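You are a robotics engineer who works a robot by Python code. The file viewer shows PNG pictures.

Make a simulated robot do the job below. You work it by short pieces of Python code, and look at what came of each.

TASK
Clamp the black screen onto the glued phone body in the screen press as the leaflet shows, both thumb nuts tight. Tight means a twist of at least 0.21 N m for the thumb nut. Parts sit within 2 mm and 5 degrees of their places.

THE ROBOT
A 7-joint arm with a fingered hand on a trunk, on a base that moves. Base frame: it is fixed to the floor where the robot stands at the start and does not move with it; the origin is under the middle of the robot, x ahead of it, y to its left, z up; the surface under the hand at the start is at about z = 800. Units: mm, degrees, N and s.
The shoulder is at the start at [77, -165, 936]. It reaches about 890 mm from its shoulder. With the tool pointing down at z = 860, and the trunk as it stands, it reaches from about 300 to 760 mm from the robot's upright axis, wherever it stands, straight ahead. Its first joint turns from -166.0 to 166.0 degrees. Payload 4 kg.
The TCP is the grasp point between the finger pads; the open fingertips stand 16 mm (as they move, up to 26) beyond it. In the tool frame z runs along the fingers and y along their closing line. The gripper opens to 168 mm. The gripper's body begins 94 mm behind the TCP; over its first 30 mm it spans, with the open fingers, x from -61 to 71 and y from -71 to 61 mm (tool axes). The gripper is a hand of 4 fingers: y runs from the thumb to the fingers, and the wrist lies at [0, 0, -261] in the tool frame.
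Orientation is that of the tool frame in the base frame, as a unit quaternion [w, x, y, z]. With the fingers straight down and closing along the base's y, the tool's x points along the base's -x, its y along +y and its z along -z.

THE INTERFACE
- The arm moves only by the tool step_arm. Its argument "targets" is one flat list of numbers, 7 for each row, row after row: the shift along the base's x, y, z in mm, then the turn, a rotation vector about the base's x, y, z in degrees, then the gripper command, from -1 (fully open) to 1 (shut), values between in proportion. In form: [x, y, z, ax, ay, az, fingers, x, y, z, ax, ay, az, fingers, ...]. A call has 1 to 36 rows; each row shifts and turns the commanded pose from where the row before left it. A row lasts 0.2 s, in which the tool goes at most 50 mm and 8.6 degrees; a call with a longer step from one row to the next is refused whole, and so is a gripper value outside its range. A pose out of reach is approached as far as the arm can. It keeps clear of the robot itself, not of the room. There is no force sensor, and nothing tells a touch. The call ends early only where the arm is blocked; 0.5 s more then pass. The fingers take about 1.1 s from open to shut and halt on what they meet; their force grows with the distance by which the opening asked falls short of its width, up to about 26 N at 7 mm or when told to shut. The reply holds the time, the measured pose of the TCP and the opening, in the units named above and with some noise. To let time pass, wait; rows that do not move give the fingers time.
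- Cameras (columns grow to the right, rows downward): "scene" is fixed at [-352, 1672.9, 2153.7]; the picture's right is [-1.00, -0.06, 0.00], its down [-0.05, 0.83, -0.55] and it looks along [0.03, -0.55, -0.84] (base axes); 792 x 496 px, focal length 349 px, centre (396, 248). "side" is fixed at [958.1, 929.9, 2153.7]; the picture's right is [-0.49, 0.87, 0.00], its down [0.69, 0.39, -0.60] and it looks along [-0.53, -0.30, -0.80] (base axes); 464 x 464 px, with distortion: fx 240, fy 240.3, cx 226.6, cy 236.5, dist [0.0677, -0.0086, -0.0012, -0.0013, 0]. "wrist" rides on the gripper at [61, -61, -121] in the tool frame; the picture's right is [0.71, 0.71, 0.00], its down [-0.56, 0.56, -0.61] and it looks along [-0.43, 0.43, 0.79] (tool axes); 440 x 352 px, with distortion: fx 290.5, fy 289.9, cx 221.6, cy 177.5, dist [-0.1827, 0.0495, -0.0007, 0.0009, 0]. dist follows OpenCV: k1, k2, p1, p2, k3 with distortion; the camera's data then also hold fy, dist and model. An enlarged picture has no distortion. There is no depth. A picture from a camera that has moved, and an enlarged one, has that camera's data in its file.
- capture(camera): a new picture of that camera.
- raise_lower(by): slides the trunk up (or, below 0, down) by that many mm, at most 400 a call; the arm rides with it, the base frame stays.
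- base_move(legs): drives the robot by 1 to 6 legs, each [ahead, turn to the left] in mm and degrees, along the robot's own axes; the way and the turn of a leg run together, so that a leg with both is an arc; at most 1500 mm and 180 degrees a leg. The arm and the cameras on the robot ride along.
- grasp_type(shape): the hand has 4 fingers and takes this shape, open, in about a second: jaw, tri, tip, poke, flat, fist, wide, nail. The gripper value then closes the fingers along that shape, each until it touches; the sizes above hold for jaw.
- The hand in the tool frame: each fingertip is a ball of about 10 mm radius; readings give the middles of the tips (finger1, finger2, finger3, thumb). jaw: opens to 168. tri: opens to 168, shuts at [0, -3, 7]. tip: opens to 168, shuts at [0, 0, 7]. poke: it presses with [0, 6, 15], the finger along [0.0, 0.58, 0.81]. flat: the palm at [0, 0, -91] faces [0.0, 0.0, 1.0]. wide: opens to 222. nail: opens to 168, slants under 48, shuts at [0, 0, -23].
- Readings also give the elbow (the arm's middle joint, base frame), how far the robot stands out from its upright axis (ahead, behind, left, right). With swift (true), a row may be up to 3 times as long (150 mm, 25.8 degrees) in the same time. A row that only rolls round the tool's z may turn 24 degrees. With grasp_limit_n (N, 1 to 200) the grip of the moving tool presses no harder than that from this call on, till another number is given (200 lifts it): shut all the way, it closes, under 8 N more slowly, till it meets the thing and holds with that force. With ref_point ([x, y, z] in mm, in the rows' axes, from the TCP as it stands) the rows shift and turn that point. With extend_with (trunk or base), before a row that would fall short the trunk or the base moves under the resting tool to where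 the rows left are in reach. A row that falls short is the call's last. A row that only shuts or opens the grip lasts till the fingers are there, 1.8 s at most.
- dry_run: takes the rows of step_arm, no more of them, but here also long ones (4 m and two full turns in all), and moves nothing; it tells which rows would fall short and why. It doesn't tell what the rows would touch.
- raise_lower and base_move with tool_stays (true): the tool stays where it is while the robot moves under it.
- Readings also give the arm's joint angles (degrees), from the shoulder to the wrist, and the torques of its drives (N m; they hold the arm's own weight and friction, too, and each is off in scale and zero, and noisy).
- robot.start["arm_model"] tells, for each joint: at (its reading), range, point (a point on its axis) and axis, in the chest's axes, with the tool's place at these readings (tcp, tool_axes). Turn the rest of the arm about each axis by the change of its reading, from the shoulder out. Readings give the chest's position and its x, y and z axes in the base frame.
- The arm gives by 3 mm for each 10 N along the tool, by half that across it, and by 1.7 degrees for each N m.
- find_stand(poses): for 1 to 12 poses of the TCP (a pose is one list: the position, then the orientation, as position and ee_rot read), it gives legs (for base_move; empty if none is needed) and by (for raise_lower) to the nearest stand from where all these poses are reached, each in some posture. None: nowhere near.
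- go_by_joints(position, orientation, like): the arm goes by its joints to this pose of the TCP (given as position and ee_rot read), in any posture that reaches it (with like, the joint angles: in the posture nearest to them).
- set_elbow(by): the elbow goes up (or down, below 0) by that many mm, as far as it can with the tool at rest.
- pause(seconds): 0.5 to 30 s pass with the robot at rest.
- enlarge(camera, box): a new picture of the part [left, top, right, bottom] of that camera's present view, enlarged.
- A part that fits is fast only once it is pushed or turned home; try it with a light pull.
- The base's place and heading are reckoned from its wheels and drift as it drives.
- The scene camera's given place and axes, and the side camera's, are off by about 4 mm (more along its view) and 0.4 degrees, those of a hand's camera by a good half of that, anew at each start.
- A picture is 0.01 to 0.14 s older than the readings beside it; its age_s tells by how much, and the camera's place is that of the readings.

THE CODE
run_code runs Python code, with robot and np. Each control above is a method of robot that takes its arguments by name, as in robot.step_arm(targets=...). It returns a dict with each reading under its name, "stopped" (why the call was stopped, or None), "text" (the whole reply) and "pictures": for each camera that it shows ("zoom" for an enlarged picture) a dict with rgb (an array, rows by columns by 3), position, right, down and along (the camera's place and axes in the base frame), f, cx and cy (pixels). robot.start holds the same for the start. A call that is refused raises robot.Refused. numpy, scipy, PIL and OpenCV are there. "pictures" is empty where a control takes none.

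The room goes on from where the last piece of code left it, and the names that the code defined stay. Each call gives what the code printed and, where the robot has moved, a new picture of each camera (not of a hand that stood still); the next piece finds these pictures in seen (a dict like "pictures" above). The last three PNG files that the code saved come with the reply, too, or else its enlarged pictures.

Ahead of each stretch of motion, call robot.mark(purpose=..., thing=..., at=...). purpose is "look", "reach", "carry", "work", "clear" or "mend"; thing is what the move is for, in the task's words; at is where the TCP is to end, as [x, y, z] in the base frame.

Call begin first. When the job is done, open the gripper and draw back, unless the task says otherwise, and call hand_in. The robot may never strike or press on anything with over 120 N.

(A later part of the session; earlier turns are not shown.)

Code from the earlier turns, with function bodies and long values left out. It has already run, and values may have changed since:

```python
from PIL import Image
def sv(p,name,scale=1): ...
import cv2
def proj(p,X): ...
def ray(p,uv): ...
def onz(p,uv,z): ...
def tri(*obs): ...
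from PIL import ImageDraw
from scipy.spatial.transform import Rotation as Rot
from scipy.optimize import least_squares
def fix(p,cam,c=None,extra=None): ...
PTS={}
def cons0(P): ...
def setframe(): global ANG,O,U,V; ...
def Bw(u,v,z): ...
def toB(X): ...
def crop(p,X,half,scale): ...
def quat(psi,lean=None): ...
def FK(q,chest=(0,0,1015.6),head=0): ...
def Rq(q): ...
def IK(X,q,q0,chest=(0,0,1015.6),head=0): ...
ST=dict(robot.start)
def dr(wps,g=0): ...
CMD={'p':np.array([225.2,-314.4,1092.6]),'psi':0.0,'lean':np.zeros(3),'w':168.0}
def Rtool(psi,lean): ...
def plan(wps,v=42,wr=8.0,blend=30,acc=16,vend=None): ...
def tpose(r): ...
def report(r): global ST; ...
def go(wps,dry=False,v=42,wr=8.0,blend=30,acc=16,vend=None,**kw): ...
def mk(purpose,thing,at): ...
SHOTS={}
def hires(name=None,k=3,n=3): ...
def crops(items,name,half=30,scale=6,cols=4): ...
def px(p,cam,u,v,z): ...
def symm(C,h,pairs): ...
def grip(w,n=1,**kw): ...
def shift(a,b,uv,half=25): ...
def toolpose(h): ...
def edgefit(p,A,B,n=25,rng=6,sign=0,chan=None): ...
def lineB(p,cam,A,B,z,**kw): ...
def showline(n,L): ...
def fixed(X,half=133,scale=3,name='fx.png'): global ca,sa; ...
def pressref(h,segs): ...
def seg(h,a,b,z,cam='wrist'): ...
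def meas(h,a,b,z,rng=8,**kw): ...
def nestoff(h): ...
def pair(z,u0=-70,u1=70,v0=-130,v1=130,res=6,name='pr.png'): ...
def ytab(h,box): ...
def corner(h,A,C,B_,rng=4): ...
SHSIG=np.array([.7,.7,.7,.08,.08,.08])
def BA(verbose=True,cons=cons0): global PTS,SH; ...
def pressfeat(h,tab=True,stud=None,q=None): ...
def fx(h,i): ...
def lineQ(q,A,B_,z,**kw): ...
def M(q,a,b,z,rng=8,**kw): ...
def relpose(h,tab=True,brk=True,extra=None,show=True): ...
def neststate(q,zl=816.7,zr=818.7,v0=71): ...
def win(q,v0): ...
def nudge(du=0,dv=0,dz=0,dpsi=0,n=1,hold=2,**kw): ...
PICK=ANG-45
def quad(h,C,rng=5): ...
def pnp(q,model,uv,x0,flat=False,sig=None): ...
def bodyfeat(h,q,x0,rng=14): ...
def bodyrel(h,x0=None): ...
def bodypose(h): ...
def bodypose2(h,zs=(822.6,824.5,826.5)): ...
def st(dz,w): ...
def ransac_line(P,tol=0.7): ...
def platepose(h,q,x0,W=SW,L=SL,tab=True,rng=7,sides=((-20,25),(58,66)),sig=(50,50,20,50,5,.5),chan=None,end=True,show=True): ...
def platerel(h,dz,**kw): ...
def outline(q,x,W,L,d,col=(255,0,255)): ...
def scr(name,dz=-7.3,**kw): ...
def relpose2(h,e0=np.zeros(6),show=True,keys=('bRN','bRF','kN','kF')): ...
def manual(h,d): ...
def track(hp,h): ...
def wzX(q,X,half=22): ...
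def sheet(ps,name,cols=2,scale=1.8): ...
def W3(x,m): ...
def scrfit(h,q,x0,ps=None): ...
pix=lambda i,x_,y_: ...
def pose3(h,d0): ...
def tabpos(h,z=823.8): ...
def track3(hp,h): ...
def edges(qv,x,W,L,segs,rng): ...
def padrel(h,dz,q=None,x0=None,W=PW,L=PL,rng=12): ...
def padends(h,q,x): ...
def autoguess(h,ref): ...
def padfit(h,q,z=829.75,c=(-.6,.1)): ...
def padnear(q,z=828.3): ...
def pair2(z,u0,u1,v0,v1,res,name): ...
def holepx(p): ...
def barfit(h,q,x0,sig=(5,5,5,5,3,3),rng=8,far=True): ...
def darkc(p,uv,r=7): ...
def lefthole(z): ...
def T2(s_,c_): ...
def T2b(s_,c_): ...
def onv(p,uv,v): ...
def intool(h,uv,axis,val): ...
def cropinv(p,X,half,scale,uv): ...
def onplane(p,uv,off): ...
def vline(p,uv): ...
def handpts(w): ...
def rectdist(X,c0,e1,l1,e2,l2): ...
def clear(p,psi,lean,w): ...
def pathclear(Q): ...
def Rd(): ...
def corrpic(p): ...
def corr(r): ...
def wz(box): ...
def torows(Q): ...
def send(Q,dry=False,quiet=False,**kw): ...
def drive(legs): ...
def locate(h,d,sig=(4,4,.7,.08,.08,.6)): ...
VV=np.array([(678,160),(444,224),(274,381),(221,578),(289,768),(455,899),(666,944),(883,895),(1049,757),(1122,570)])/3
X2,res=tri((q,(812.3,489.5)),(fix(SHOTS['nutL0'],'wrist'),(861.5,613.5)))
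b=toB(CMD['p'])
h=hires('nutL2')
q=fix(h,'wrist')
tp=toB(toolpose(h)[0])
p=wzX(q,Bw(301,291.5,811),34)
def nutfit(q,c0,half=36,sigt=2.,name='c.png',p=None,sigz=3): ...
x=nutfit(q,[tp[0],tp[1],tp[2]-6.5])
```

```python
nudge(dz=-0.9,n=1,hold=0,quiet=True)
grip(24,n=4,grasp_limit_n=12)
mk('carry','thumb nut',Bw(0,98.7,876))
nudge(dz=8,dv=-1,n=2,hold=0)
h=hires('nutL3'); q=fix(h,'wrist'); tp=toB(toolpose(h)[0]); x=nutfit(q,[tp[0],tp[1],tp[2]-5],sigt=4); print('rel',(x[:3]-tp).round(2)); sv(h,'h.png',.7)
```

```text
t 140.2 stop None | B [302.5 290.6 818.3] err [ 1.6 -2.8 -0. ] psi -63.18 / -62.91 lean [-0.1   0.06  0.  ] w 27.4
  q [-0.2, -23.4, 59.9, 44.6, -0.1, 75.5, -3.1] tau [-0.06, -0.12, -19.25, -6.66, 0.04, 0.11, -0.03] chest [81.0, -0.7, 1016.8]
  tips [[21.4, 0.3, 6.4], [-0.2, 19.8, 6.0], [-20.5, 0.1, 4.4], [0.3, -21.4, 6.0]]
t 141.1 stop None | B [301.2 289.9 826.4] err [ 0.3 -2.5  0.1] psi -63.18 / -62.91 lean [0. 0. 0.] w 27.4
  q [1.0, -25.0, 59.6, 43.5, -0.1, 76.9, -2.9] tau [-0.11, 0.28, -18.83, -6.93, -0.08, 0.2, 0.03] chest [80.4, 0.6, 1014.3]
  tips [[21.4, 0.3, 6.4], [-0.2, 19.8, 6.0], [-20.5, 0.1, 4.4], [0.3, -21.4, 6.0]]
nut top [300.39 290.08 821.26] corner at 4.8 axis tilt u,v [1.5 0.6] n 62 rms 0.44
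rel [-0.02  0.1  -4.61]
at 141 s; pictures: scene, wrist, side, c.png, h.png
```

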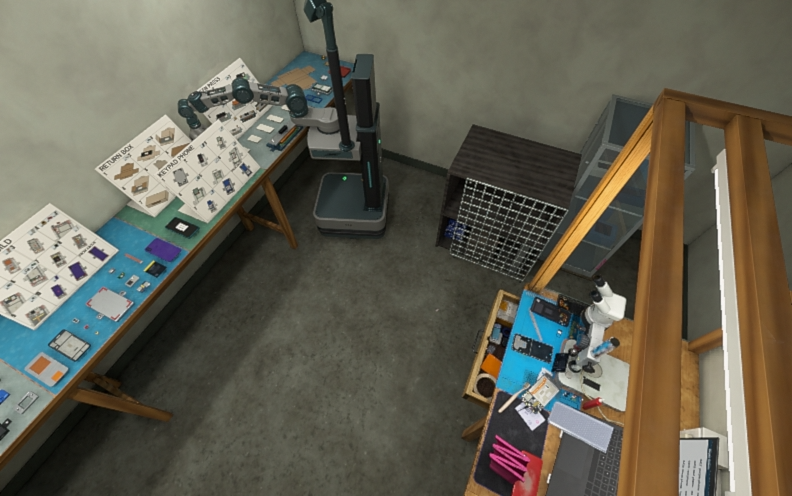

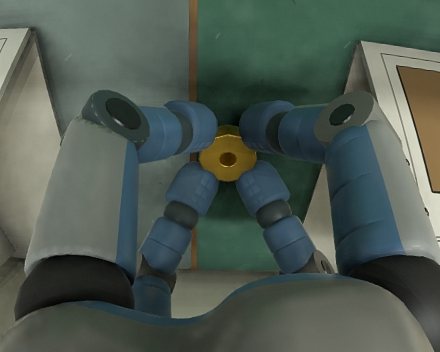

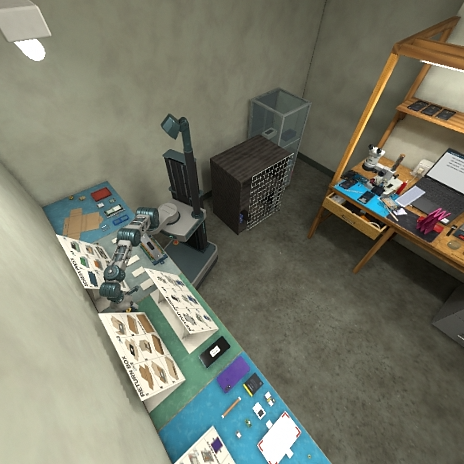

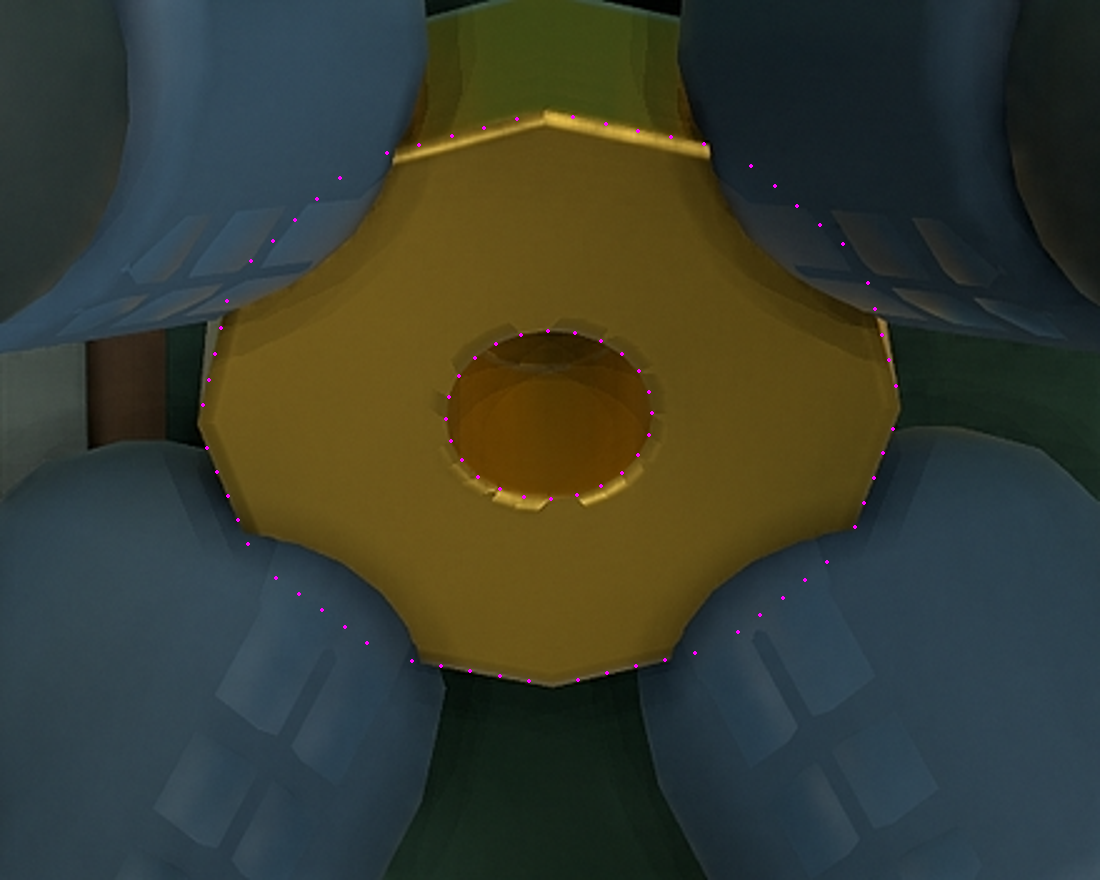

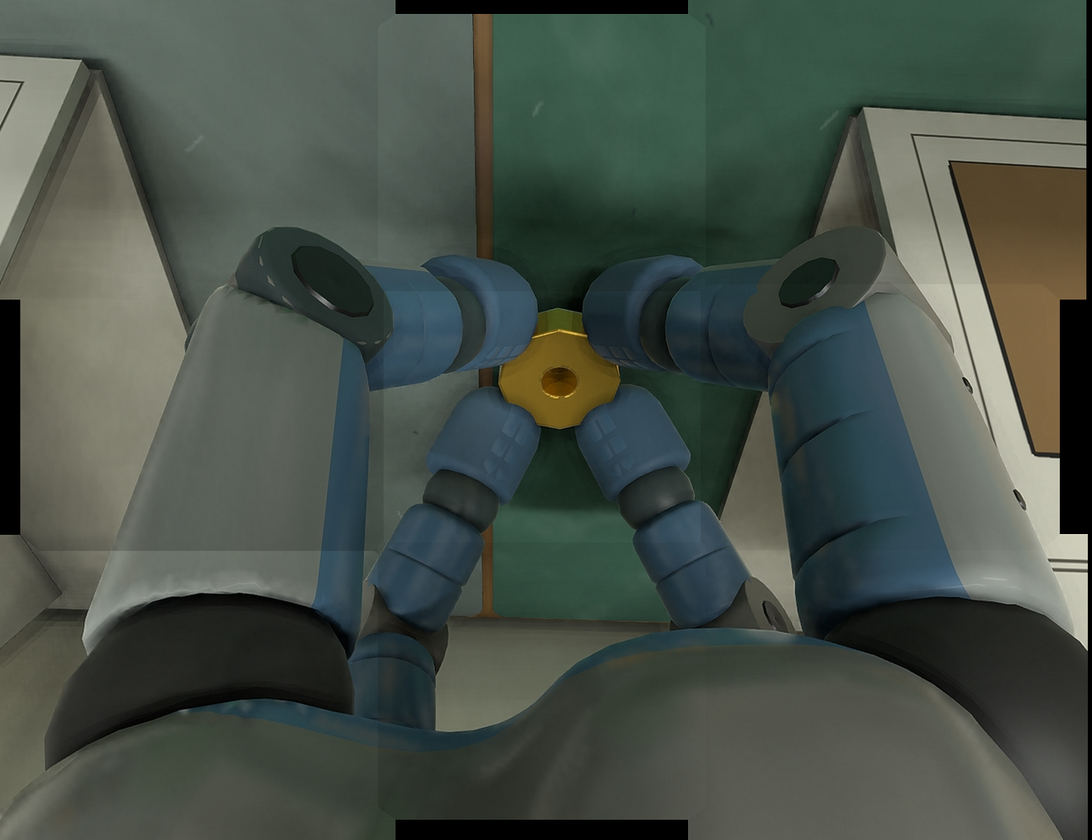

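```python
wps=[dict(p=Bw(297,282,850),blend=15),dict(p=Bw(240,270,882),psi=PICK+3,blend=30),dict(p=Bw(200,170,905),psi=PICK+25,blend=50),dict(p=Bw(-0.5,99.5,909),psi=PICK+176)]
Q=plan(wps,v=34,wr=8.4,acc=10,vend=10); print(len(Q)-1,pathclear(Q)); print(robot.dry_run(targets=sum(torows(Q),[]))['text'] if len(Q)<=37 else 'long')
```

```text
26 {'ret': 9.6, 'press': 19.6, 'key': 27.0, 'wall': 894.5, 'back': 76.1}
every row is in reach
fingertips at the last pose, as now bent (base frame): [[448.0, 122.0, 902.0], [423.0, 135.0, 902.0], [434.0, 162.0, 903.0], [461.0, 149.0, 902.0]]
at 141 s; pictures: scene, wrist, side
```

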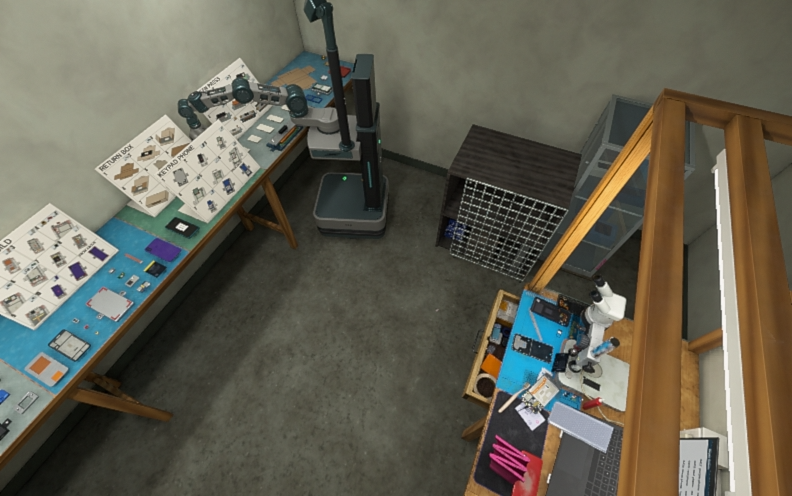

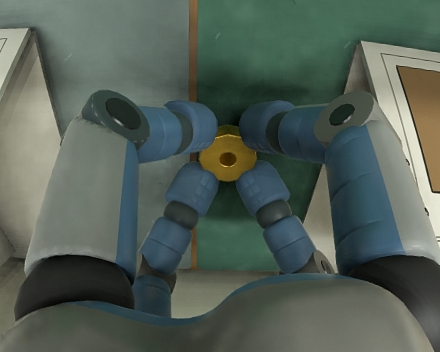

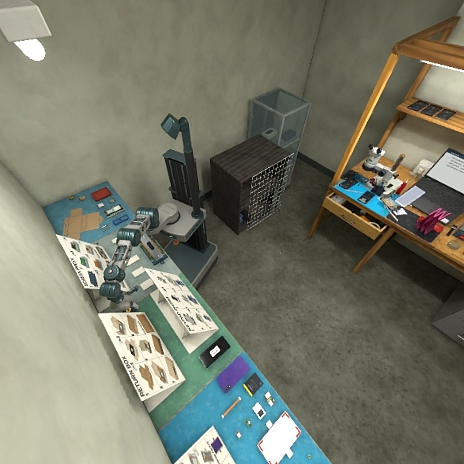

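```python
r=send(Q); print(ST['joints allow a turn about the tool\'s z of'])
h=hires('nutL4'); sv(h,'h.png'); q=fix(h,'wrist'); tp=toB(toolpose(h)[0]); x=nutfit(q,[tp[0],tp[1],tp[2]-4.6],sigt=4); print('rel',(x[:3]-tp).round(2))
```

```text
t 146.7 stop None | B [  0.4  96.9 908. ] err [ 0.9 -2.6 -1. ] psi 109.38 / 109.59 lean [ 0.09 -0.07 -0.  ] w 27.8
  q [34.3, -89.8, -3.5, 123.2, 0.2, 60.2, -144.2] tau [-0.06, 0.26, -8.29, -6.63, -0.02, 0.1, 0.03] chest [80.2, 0.6, 1014.4]
  tips [[21.4, 0.3, 6.4], [-0.2, 19.8, 6.0], [-20.5, 0.1, 4.4], [-0.6, -22.2, 6.4]]
[320.0, -20.0]
nut top [ -0.57  96.26 902.03] corner at -1.2 axis tilt u,v [-2.1  0.5] n 54 rms 0.66
rel [-0.61 -0.19 -5.93]
at 147 s; pictures: scene, wrist, side, h.png, c.png
```

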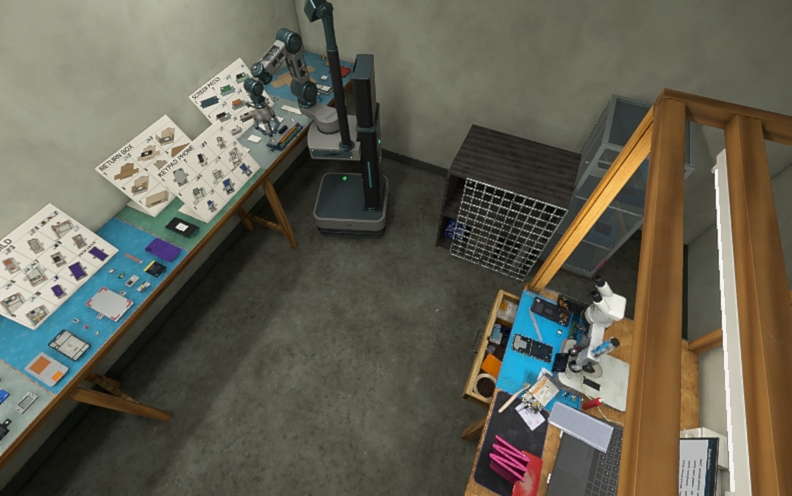

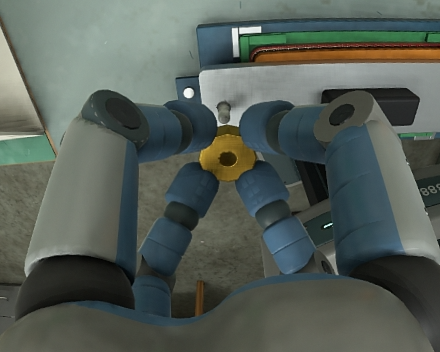

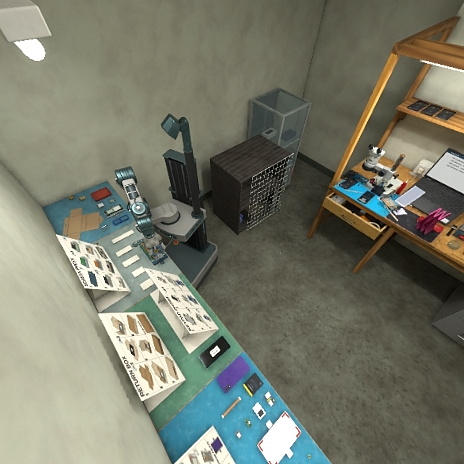

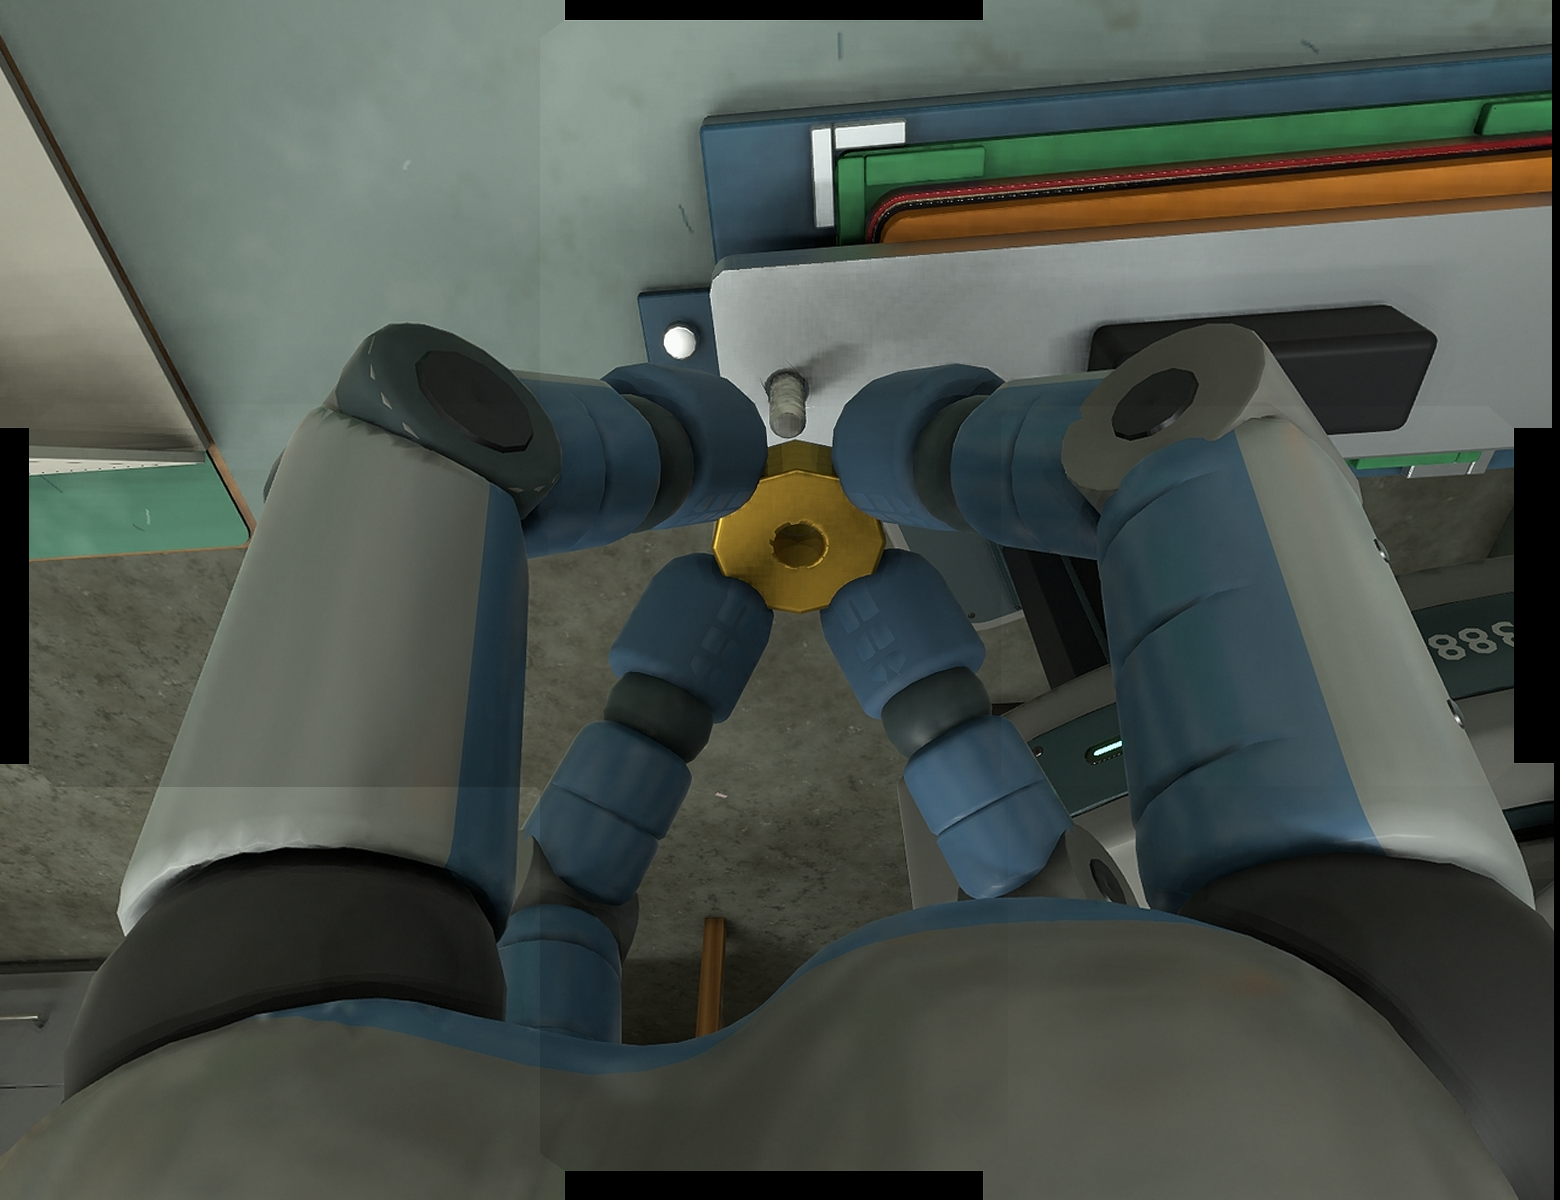

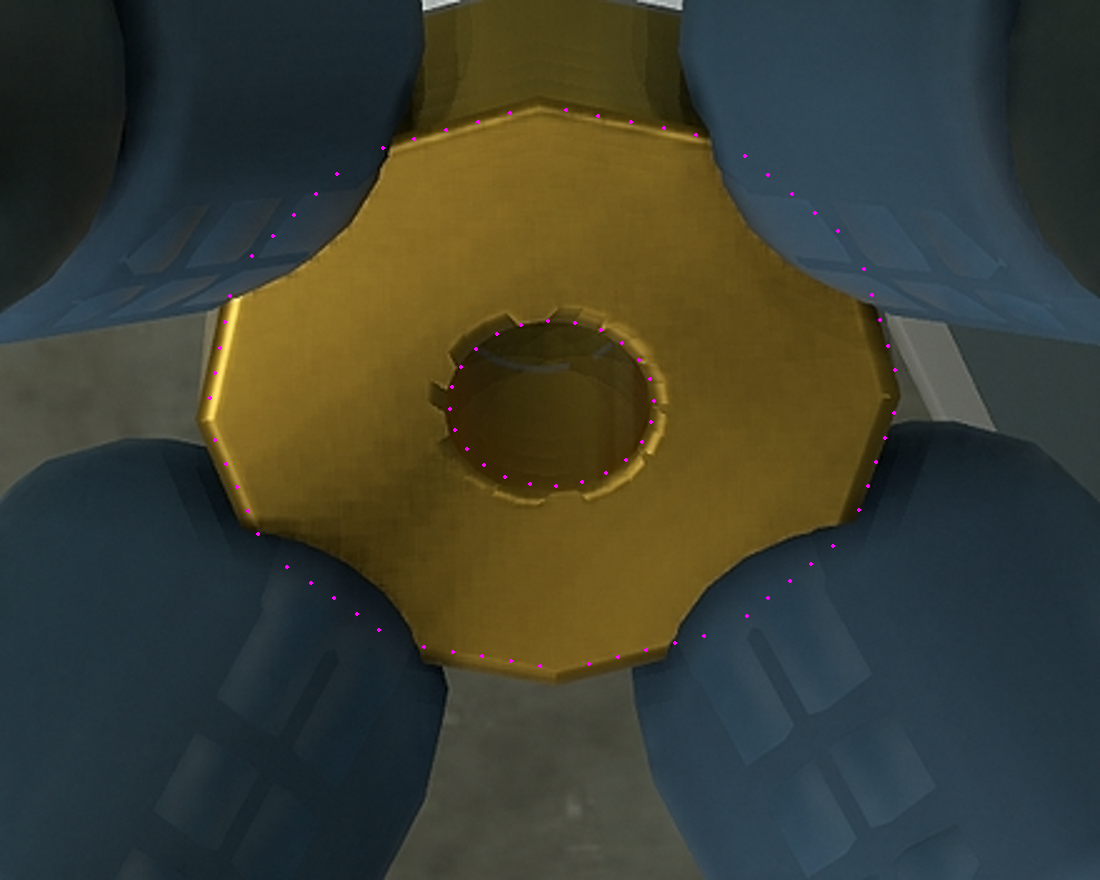

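```python
print(shift(SHOTS['nutL3'],h,(799,545),40))
p=wzX(q,Bw(0,98.7,848),14); sv(p,'c.png',3)
d=dict(kF=corner(h,(870,123),(904.5,121),(905,141)),scrL=(680,341)); print(d,proj(q,[PTS[k] for k in d]))
e=manual(h,d); q2=fix(h,'wrist',None,e); print(e.round(2),'tool',toB(toolpose(h)[0]+e[:3]).round(2),'raw',tp.round(2)); print(proj(p,Bw(0,98.7,856.3))*3)
```

```text
[-1.14  0.76]
{'kF': array([905.0119  , 122.240395], dtype=float32), 'scrL': (680, 341)} [[901.78439557 122.20719721]
 [677.02495289 343.64887147]]
[0.3  0.53 0.72 0.05 0.01 0.04] tool [  0.12  97.06 908.67] raw [  0.04  96.45 907.95]
[[663.07239815 734.42369595]]
at 147 s; pictures: c.png
```

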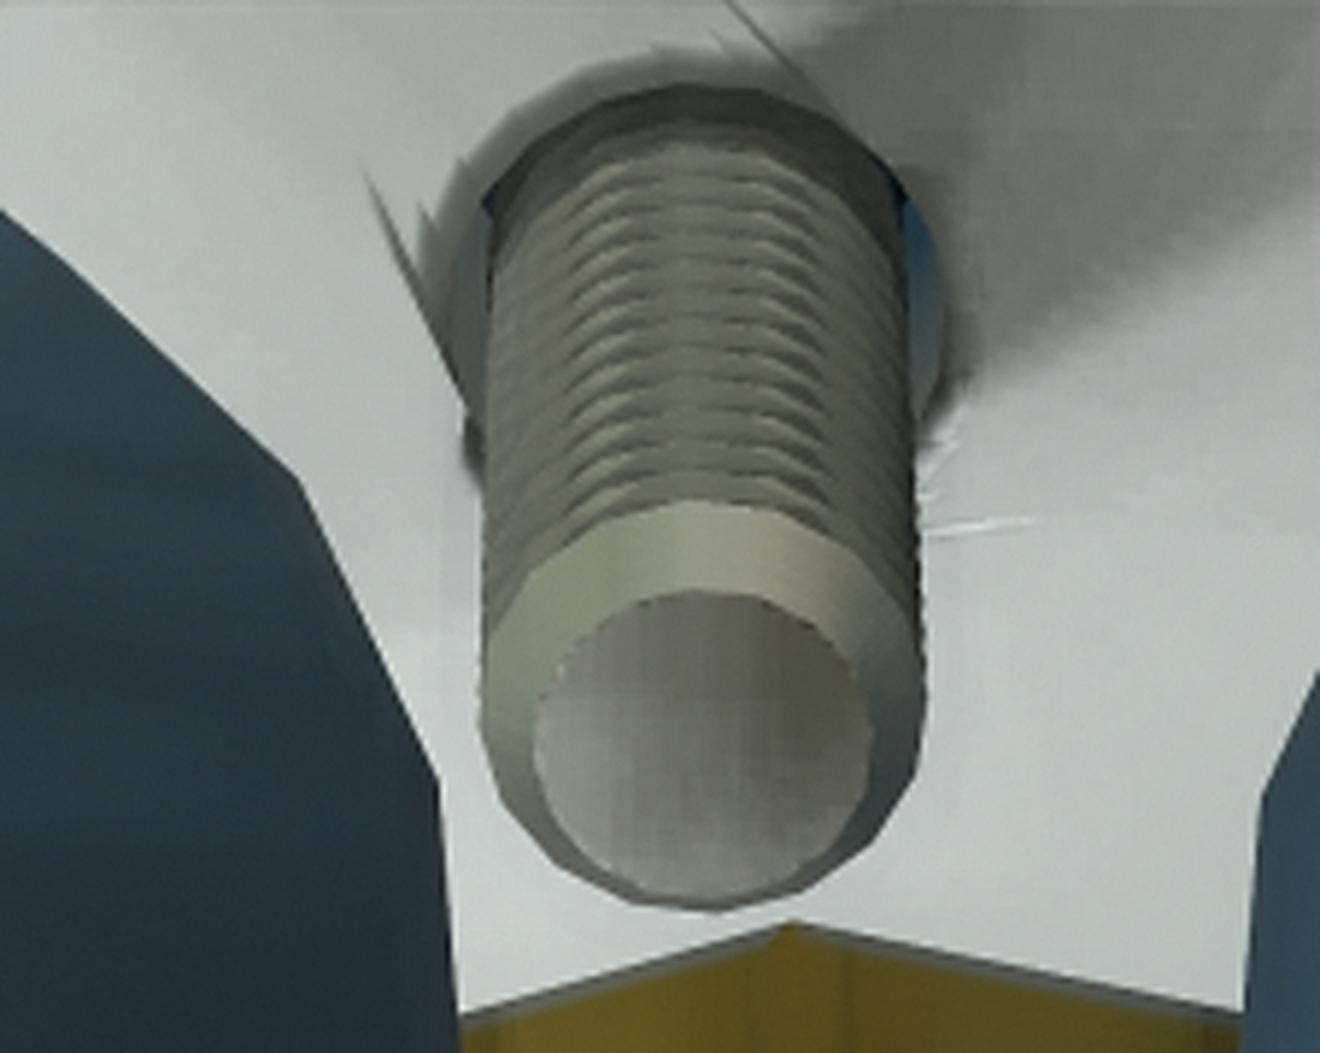

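```python
for z in(855.4,856.3,857): 
    c_=toB(onz(p,(704/3,743/3),z)); print(z,c_.round(2),'rel to tool',(c_-tp).round(2),'tip dia',np.linalg.norm(onz(p,(535/3,738/3),z)-onz(p,(873/3,738/3),z)).round(2),'stud dia',np.linalg.norm(onz(p,(478/3,715/3),z-1.2)-onz(p,(928/3,705/3),z-1.2)).round(2))
print('hole centre on the bar',toB(onz(p,(697/3,300/3),838.3)).round(2))
# thread pitch from the ridges along the side
ys=np.array([175,205,235,265,296,326,357,388,420,452,484])/3
def onvert(p,uv,c0,off):
    o,d=ray(p,uv); oB=toB(o); dB=np.array([d@U,d@V,d[2]]); return (oB+dB*(c0+off-oB[0])/dB[0])[2]
print(np.diff([onvert(p,(620/3,y),0,3.6) for y in ys]).round(2))
```

```text
855.4 [ -0.66  98.02 855.4 ] rel to tool [ -0.7    1.56 -52.55] tip dia 5.98 stud dia 8.0
856.3 [ -0.22  97.99 856.3 ] rel to tool [ -0.26   1.54 -51.65] tip dia 5.95 stud dia 7.96
857 [  0.13  97.97 857.  ] rel to tool [  0.09   1.52 -50.95] tip dia 5.92 stud dia 7.93
hole centre on the bar [  0.05  97.98 838.3 ]
[1.35 1.34 1.32 1.35 1.29 1.32 1.31 1.34 1.32 1.31]
at 147 s; pictures: none, as the robot has not moved
```

```python
b=toB(CMD['p']); mk('carry','thumb nut',Bw(0,98.7,875))
r=go([dict(p=Bw(b[0]-.3,b[1]+1.5,b[2]-12),blend=5),dict(p=Bw(b[0]-.3,b[1]+1.5,b[2]-31))],v=9,acc=5,vend=2.5)
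h=hires('nutL5'); q=fix(h,'wrist'); sv(h,'h.png',.7); print(shift(SHOTS['nutL4'],h,(799,545),40))
crops([(h,proj(q,PTS[k])[0],k) for k in('kF','scrL','bLF')],'c.png',half=30,scale=6); fixed(Bw(0,98,860),half=60,scale=6)
```

```text
t 148.4 stop None | B [  0.4  99.1 877.4] err [ 1.2 -1.9 -0.6] psi 109.22 / 109.59 lean [-0.04 -0.25  0.  ] w 28.4
  q [34.2, -89.6, -0.2, 126.2, 0.1, 53.8, -144.1] tau [0.04, -0.11, -8.5, -5.87, 0.09, 0.07, -0.03] chest [80.2, 0.6, 1014.4]
  tips [[21.4, 0.3, 6.4], [-0.2, 19.8, 6.0], [-20.5, 0.1, 4.4], [-0.6, -22.2, 6.4]]
[0.24 0.5 ]
at 148 s; pictures: scene, wrist, side, h.png, c.png, fx.png
```

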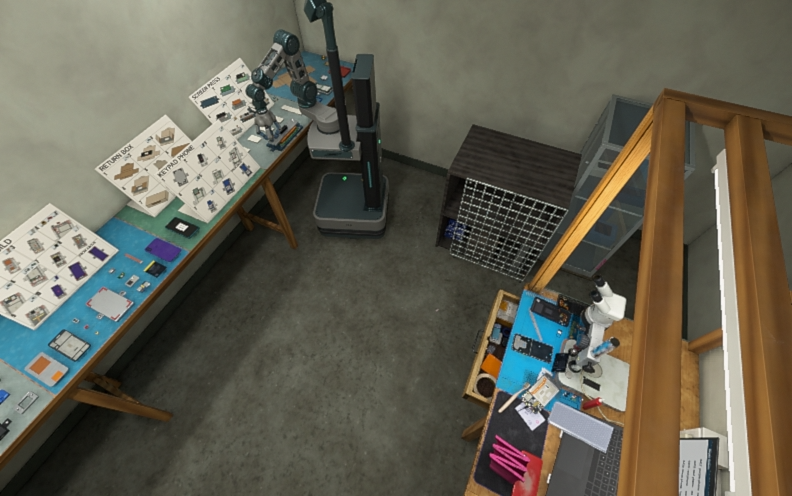

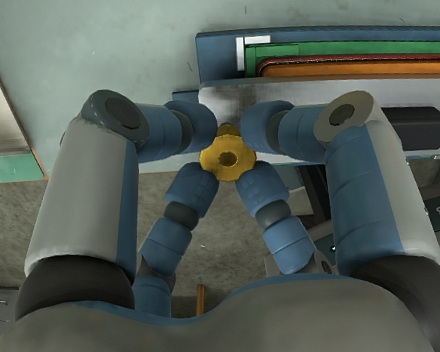

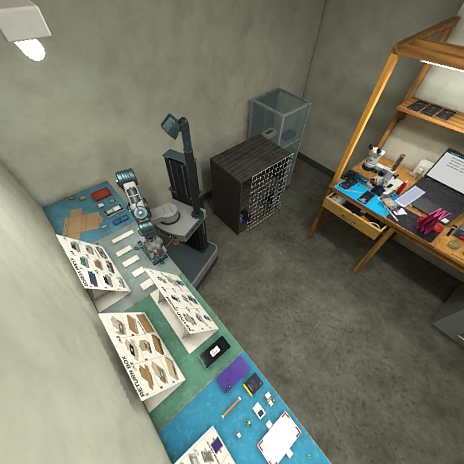

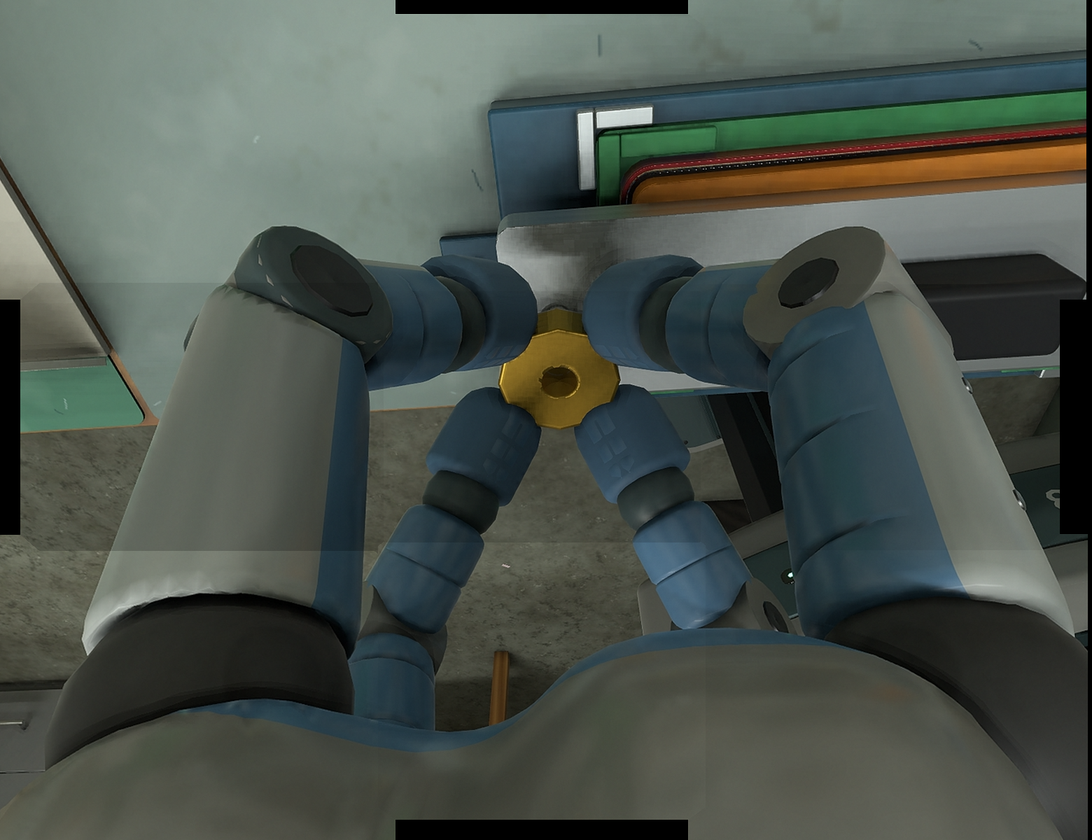

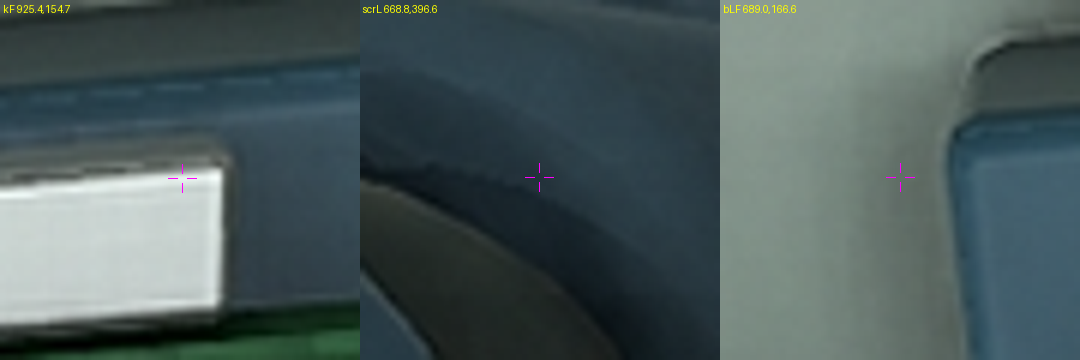

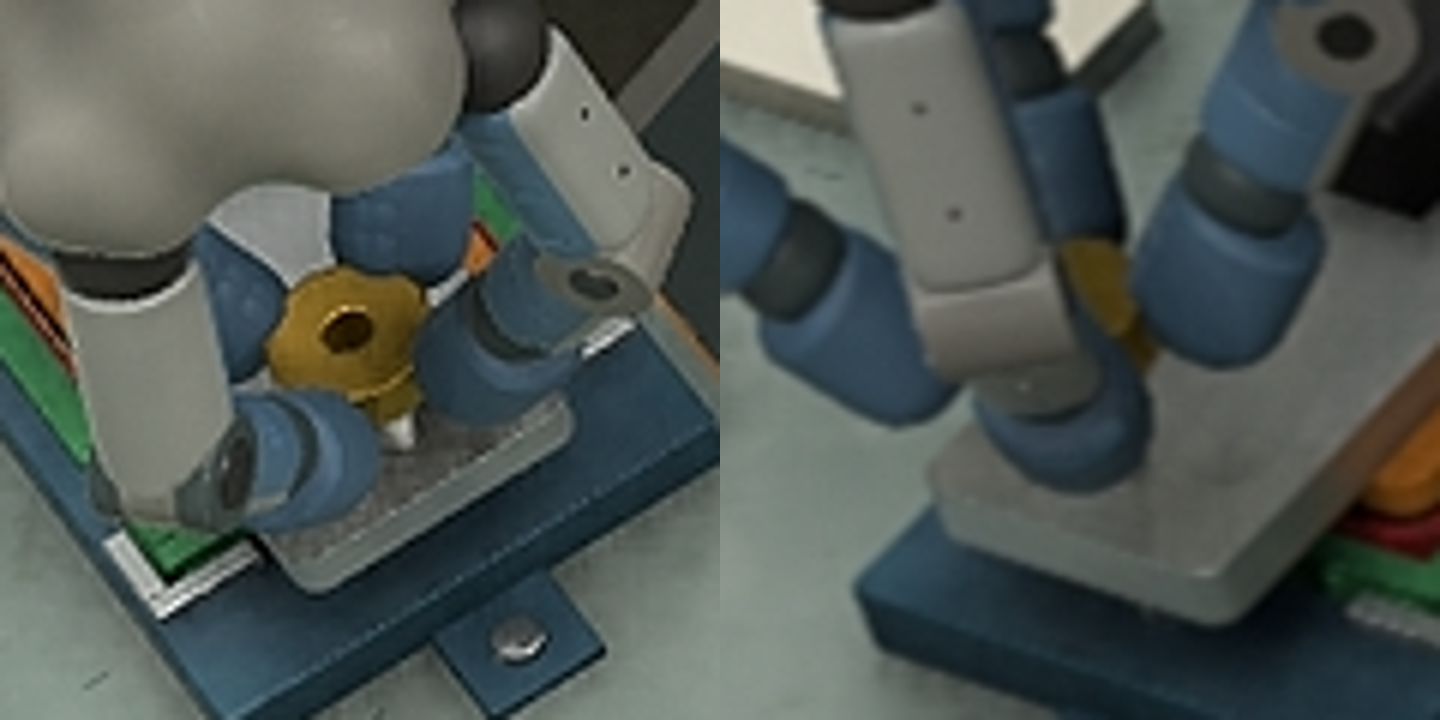

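```python
h4=SHOTS['nutL4']; q4=fix(h4,'wrist')
def feats4(h,q):
    out={}
    for k,(A,C,B_) in FE.items():
        a,c_,b=proj(q,[A,C,B_]); out[k]=corner(h,a,c_,b,rng=5)
    return out
P4=lambda uv,z: onz(q4,uv,z)
FE=dict(a=(P4((870,124),815.2),P4((905,122.2),815.2),P4((905,140),815.2)), b=(P4((815,190),815.2),P4((817,227),815.2),P4((833,226),815.2)), c=(P4((760,122),810.7),P4((702,127),810.7),P4((707,180),810.7)), d=(P4((813.5,170),815.2),P4((812,129),815.2),P4((829,128),815.2)))
f4=feats4(h4,q4); ZF=dict(a=815.2,b=815.2,c=810.7,d=815.2); W4={k:onz(q4,f4[k],ZF[k]) for k in f4}
def rel4(h,e=np.zeros(6)):
    for it in range(3):
        f=feats4(h,fix(h,'wrist',None,e)); fun=lambda e: np.r_[((proj(fix(h,'wrist',None,e),list(W4.values()))-np.array(list(f.values())))/.7).ravel(),e/SHSIG]
        s=least_squares(fun,e,loss='soft_l1'); e=s.x
    t=toB(toolpose(h)[0]+e[:3]); print('tool',t.round(2),'to stud',(np.array([-.3,98.0,856])-t).round(2),'res',np.linalg.norm(s.fun[:-6].reshape(-1,2),axis=1).round(1)); return t,e
t,e=rel4(h,np.r_[.8*V,0,0,0]*0+np.r_[1.0*V,0,0,0])
```

```text
tool [  0.35  97.98 876.34] to stud [ -0.65   0.02 -20.34] res [1.  0.9 7.5 0.6]
at 148 s; pictures: none, as the robot has not moved
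```

```python
nudge(du=-0.7,dz=-0.5,n=1,hold=0,quiet=True); nudge(dz=-3.5,n=3,hold=1)
h=hires('nutL6'); q=fix(h,'wrist'); print('nut px',shift(SHOTS['nutL4'],h,(799,545),40)); t,e=rel4(h); fixed(Bw(0,98,860),half=60,scale=6)
```

```text
t 150.4 stop None | B [ -0.7  97.8 872.7] err [ 0.8 -3.2 -1.3] psi 109.22 / 109.59 lean [-0.07 -0.09  0.  ] w 28.4
  q [34.1, -89.7, 0.3, 126.7, 0.1, 52.8, -143.8] tau [-0.11, -0.25, -8.53, -6.07, -0.01, -0.08, -0.03] chest [80.2, 0.6, 1014.3]
  tips [[21.4, 0.3, 6.4], [-0.2, 19.8, 6.0], [-20.5, 0.1, 4.4], [-0.6, -22.2, 6.4]]
nut px [0.27 0.39]
tool [ -3.25  98.7  872.76] to stud [  2.95  -0.7  -16.76] res [1.8 4.8 2.5 1.2]
at 150 s; pictures: scene, wrist, side, fx.png
```

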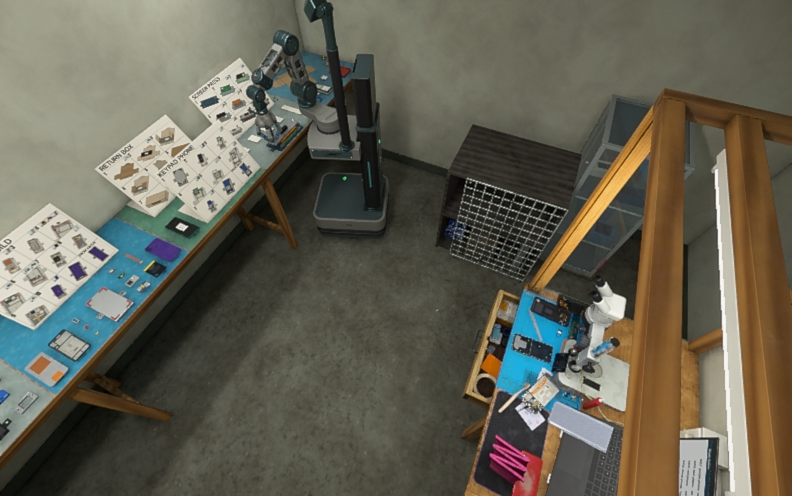

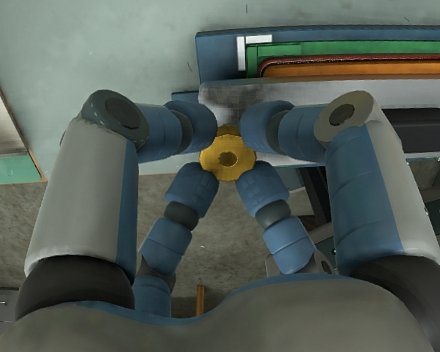

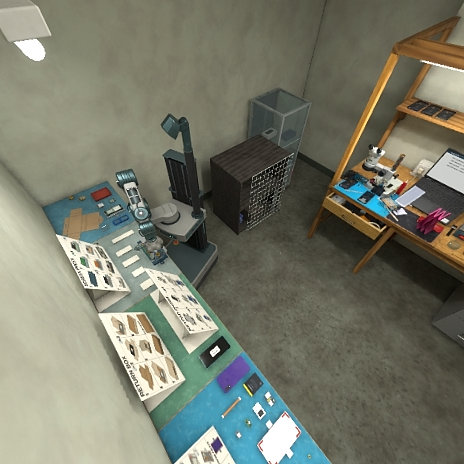

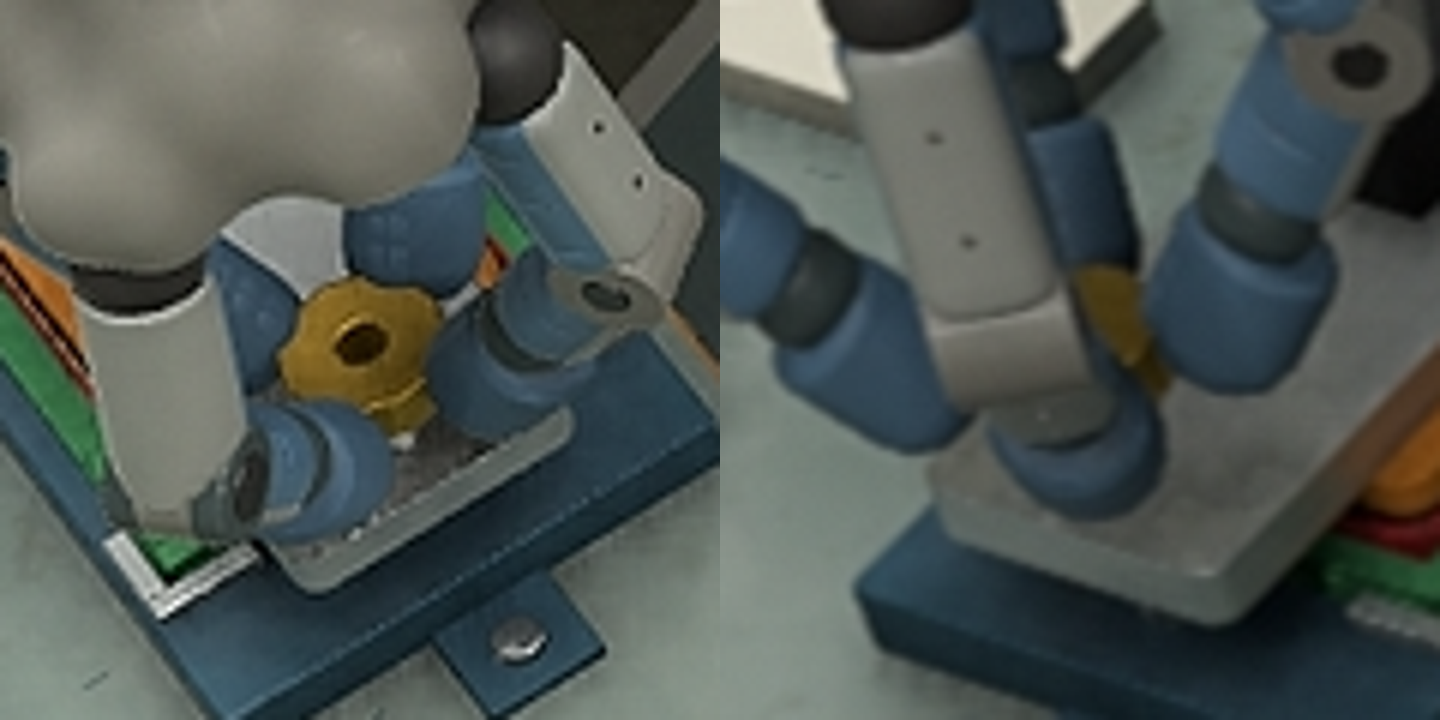

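```python
def warpmatch(ref,qr,h,q,X,half=24,m=16):
    """pixel of the point X (on a level plane) in h, by matching the warped patch of ref"""
    c=proj(q,X)[0]; u,v=int(c[0]),int(c[1]); H_,W_=h['rgb'].shape[:2]
    if not(half+m<u<W_-half-m and half+m<v<H_-half-m): return None
    yy,xx=np.mgrid[v-half:v+half,u-half:u+half]+.5; Rm=np.array([q['right'],q['down'],q['along']]); D=np.c_[(xx.ravel()-q['cx'])/q['f'],(yy.ravel()-q['cy'])/q['f'],np.ones(xx.size)]@Rm
    o=np.array(q['position']); P=o+D*((X[2]-o[2])/D[:,2])[:,None]; uv=proj(qr,P).astype(np.float32).reshape(2*half,2*half,2)
    T=cv2.remap(ref['rgb'],uv[...,0]-.5,uv[...,1]-.5,cv2.INTER_CUBIC).astype(np.float32); I=h['rgb'][v-half-m:v+half+m,u-half-m:u+half+m].astype(np.float32)
    s=cv2.matchTemplate(I,T,cv2.TM_CCOEFF_NORMED); y,x=np.unravel_index(s.argmax(),s.shape)
    if s.max()<.75 or min(x,y)==0 or max(x,y)==2*m: return None
    sub=lambda l,c0,r_:0.5*(l-r_)/(l-2*c0+r_)
    return c+[x-m+sub(s[y,x-1],s[y,x],s[y,x+1]),y-m+sub(s[y-1,x],s[y,x],s[y+1,x])]
def relto(h,ref,qr,XS,goal,show=True):
    e=np.zeros(6)
    for it in range(2):
        q=fix(h,'wrist',None,e); ob=[(X,warpmatch(ref,qr,h,q,X)) for X in XS]; ob=[o for o in ob if o[1] is not None]
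        if not ob: print('no features'); return toB(toolpose(h)[0]),e
        fun=lambda e: np.r_[((proj(fix(h,'wrist',None,e),[o[0] for o in ob])-np.array([o[1] for o in ob]))/.6).ravel(),e/SHSIG]
        s=least_squares(fun,e,loss='soft_l1'); e=s.x
    t=toB(toolpose(h)[0]+e[:3]); h['q']=fix(h,'wrist',None,e); h['tool']=t
    if show: print('tool',t.round(2),'to goal',(np.array(goal)-t).round(2),'res',np.linalg.norm(s.fun[:-6].reshape(-1,2),axis=1).round(1),'e',e[:3].round(1))
    return t,e
XL=[P4((900,130),815.2),P4((824,220),815.2),P4((822,134),815.2),P4((706,130),810.7),P4((980,155),818.4),P4((1482,112),818.4),P4((840,45),797),P4((685,217),797),P4((1310,47),797),P4((407,165),797)]
SL_=[-.3,98.0,856]
for nm in('nutL5','nutL6'): t,e=relto(SHOTS[nm],h4,q4,XL,SL_)
```

```text
tool [  0.52  98.   877.19] to goal [ -0.82   0.   -21.19] res [0.1 0.4 0.2 1.8 1.2 0.5 0.2 0.2 0.6] e [0.1 0.6 0.9]
tool [ -0.96  98.48 872.73] to goal [  0.66  -0.48 -16.73] res [0.2 0.4 0.1 1.5 1.  0.5 0.3 0.2 0.6] e [ 1.2 -0.9 -0.5]
at 150 s; pictures: none, as the robot has not moved
```

```python
nudge(du=0.5,dv=-0.4,dz=-3,n=3,hold=1)
h=hires('nutL7'); print('nut px',shift(SHOTS['nutL4'],h,(799,545),40)); t,e=relto(h,h4,q4,XL,SL_)
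```

```text
t 151.7 stop None | B [ -0.7  97.6 870. ] err [ 0.3 -3.  -1. ] psi 109.22 / 109.59 lean [-0.04 -0.25  0.  ] w 28.4
  q [34.2, -89.7, 0.5, 127.1, 0.1, 52.3, -143.9] tau [-0.03, -0.2, -8.44, -6.13, 0.08, 0.03, -0.04] chest [80.2, 0.6, 1014.4]
  tips [[21.4, 0.3, 6.4], [-0.2, 19.8, 6.0], [-20.5, 0.1, 4.4], [-0.6, -22.2, 6.4]]
nut px [0.26 0.32]
tool [ -0.47  97.68 869.98] to goal [  0.17   0.32 -13.98] res [0.3 0.5 0.1 1.9 1.2 0.6 0.1 0.3 0.4] e [0.7 0.2 0.9]
at 152 s; pictures: scene, wrist, side, 1135_zoom.png, 1136_zoom.png, 1137_zoom.png
```

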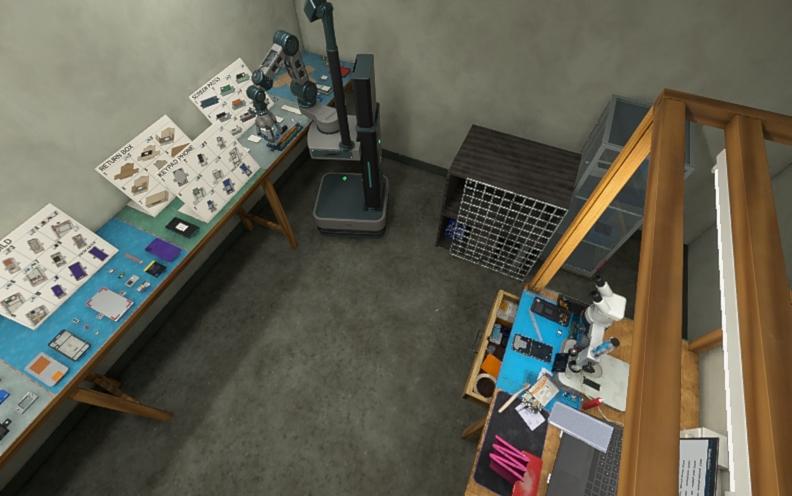

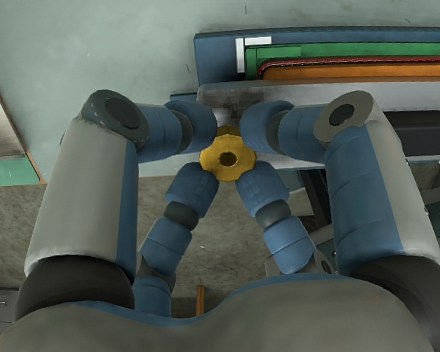

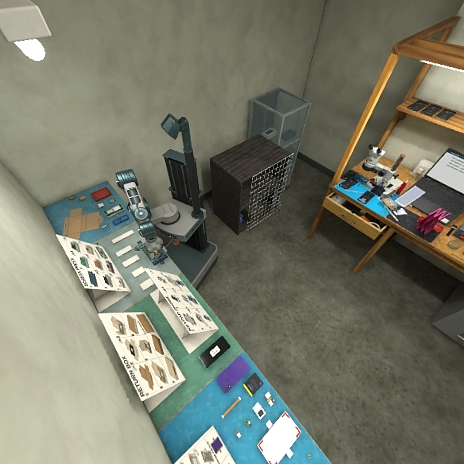

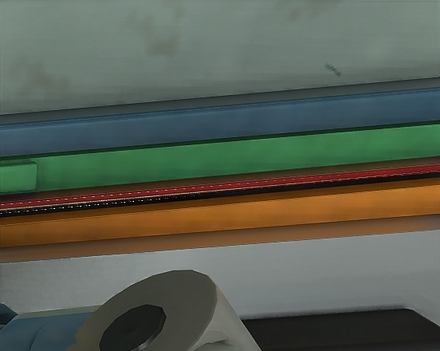

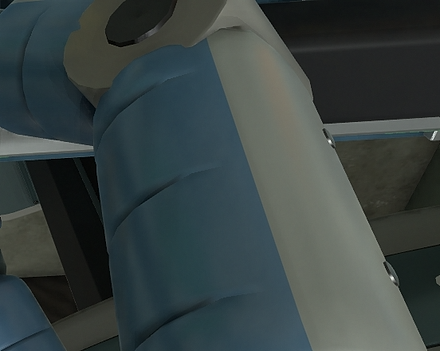

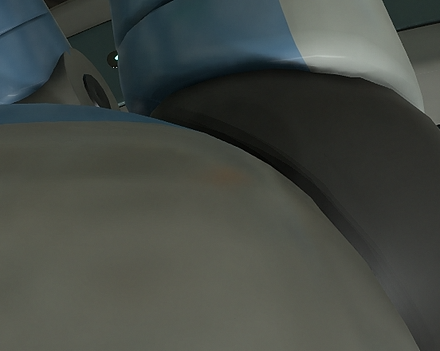

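```python
t0=np.array(ST['joint torques'])
for k in range(4):
    r=nudge(dz=-2.8,n=2,hold=0,quiet=True); tau=np.array(r['joint torques']); print(toB(r['position']).round(1),'cmd z',round(CMD['p'][2],1),tau)
    if (tau[2]-t0[2])+(tau[3]-t0[3])>1.2 or r['position'][2]-CMD['p'][2]>0.6: break
h=hires('nutL8'); print('nut px',shift(SHOTS['nutL4'],h,(799,545),40)); t,e=relto(h,h4,q4,XL,SL_); sv(h,'h.png',.7); fixed(Bw(0,98,850),half=60,scale=6)
```

```text
[  0.1  98.  867.5] cmd z 868.2 [ 0.    0.05 -8.15 -5.61  0.05 -0.05 -0.03]
[ -1.3  97.5 864.9] cmd z 865.4 [ 0.02 -0.14 -8.66 -5.78  0.06  0.   -0.01]
[ -0.2  98.2 863.8] cmd z 862.6 [ 0.12  0.32 -7.88 -5.66  0.51 -0.48  0.  ]
nut px [0.32 3.02]
tool [ -0.33  98.04 862.96] to goal [ 0.03 -0.04 -6.96] res [0.3 0.6 0.2 3.  1.7 0.5 0.2 0.4 0.5] e [ 0.3 -0.6  0.1]
at 154 s; pictures: scene, wrist, side, h.png, fx.png
```

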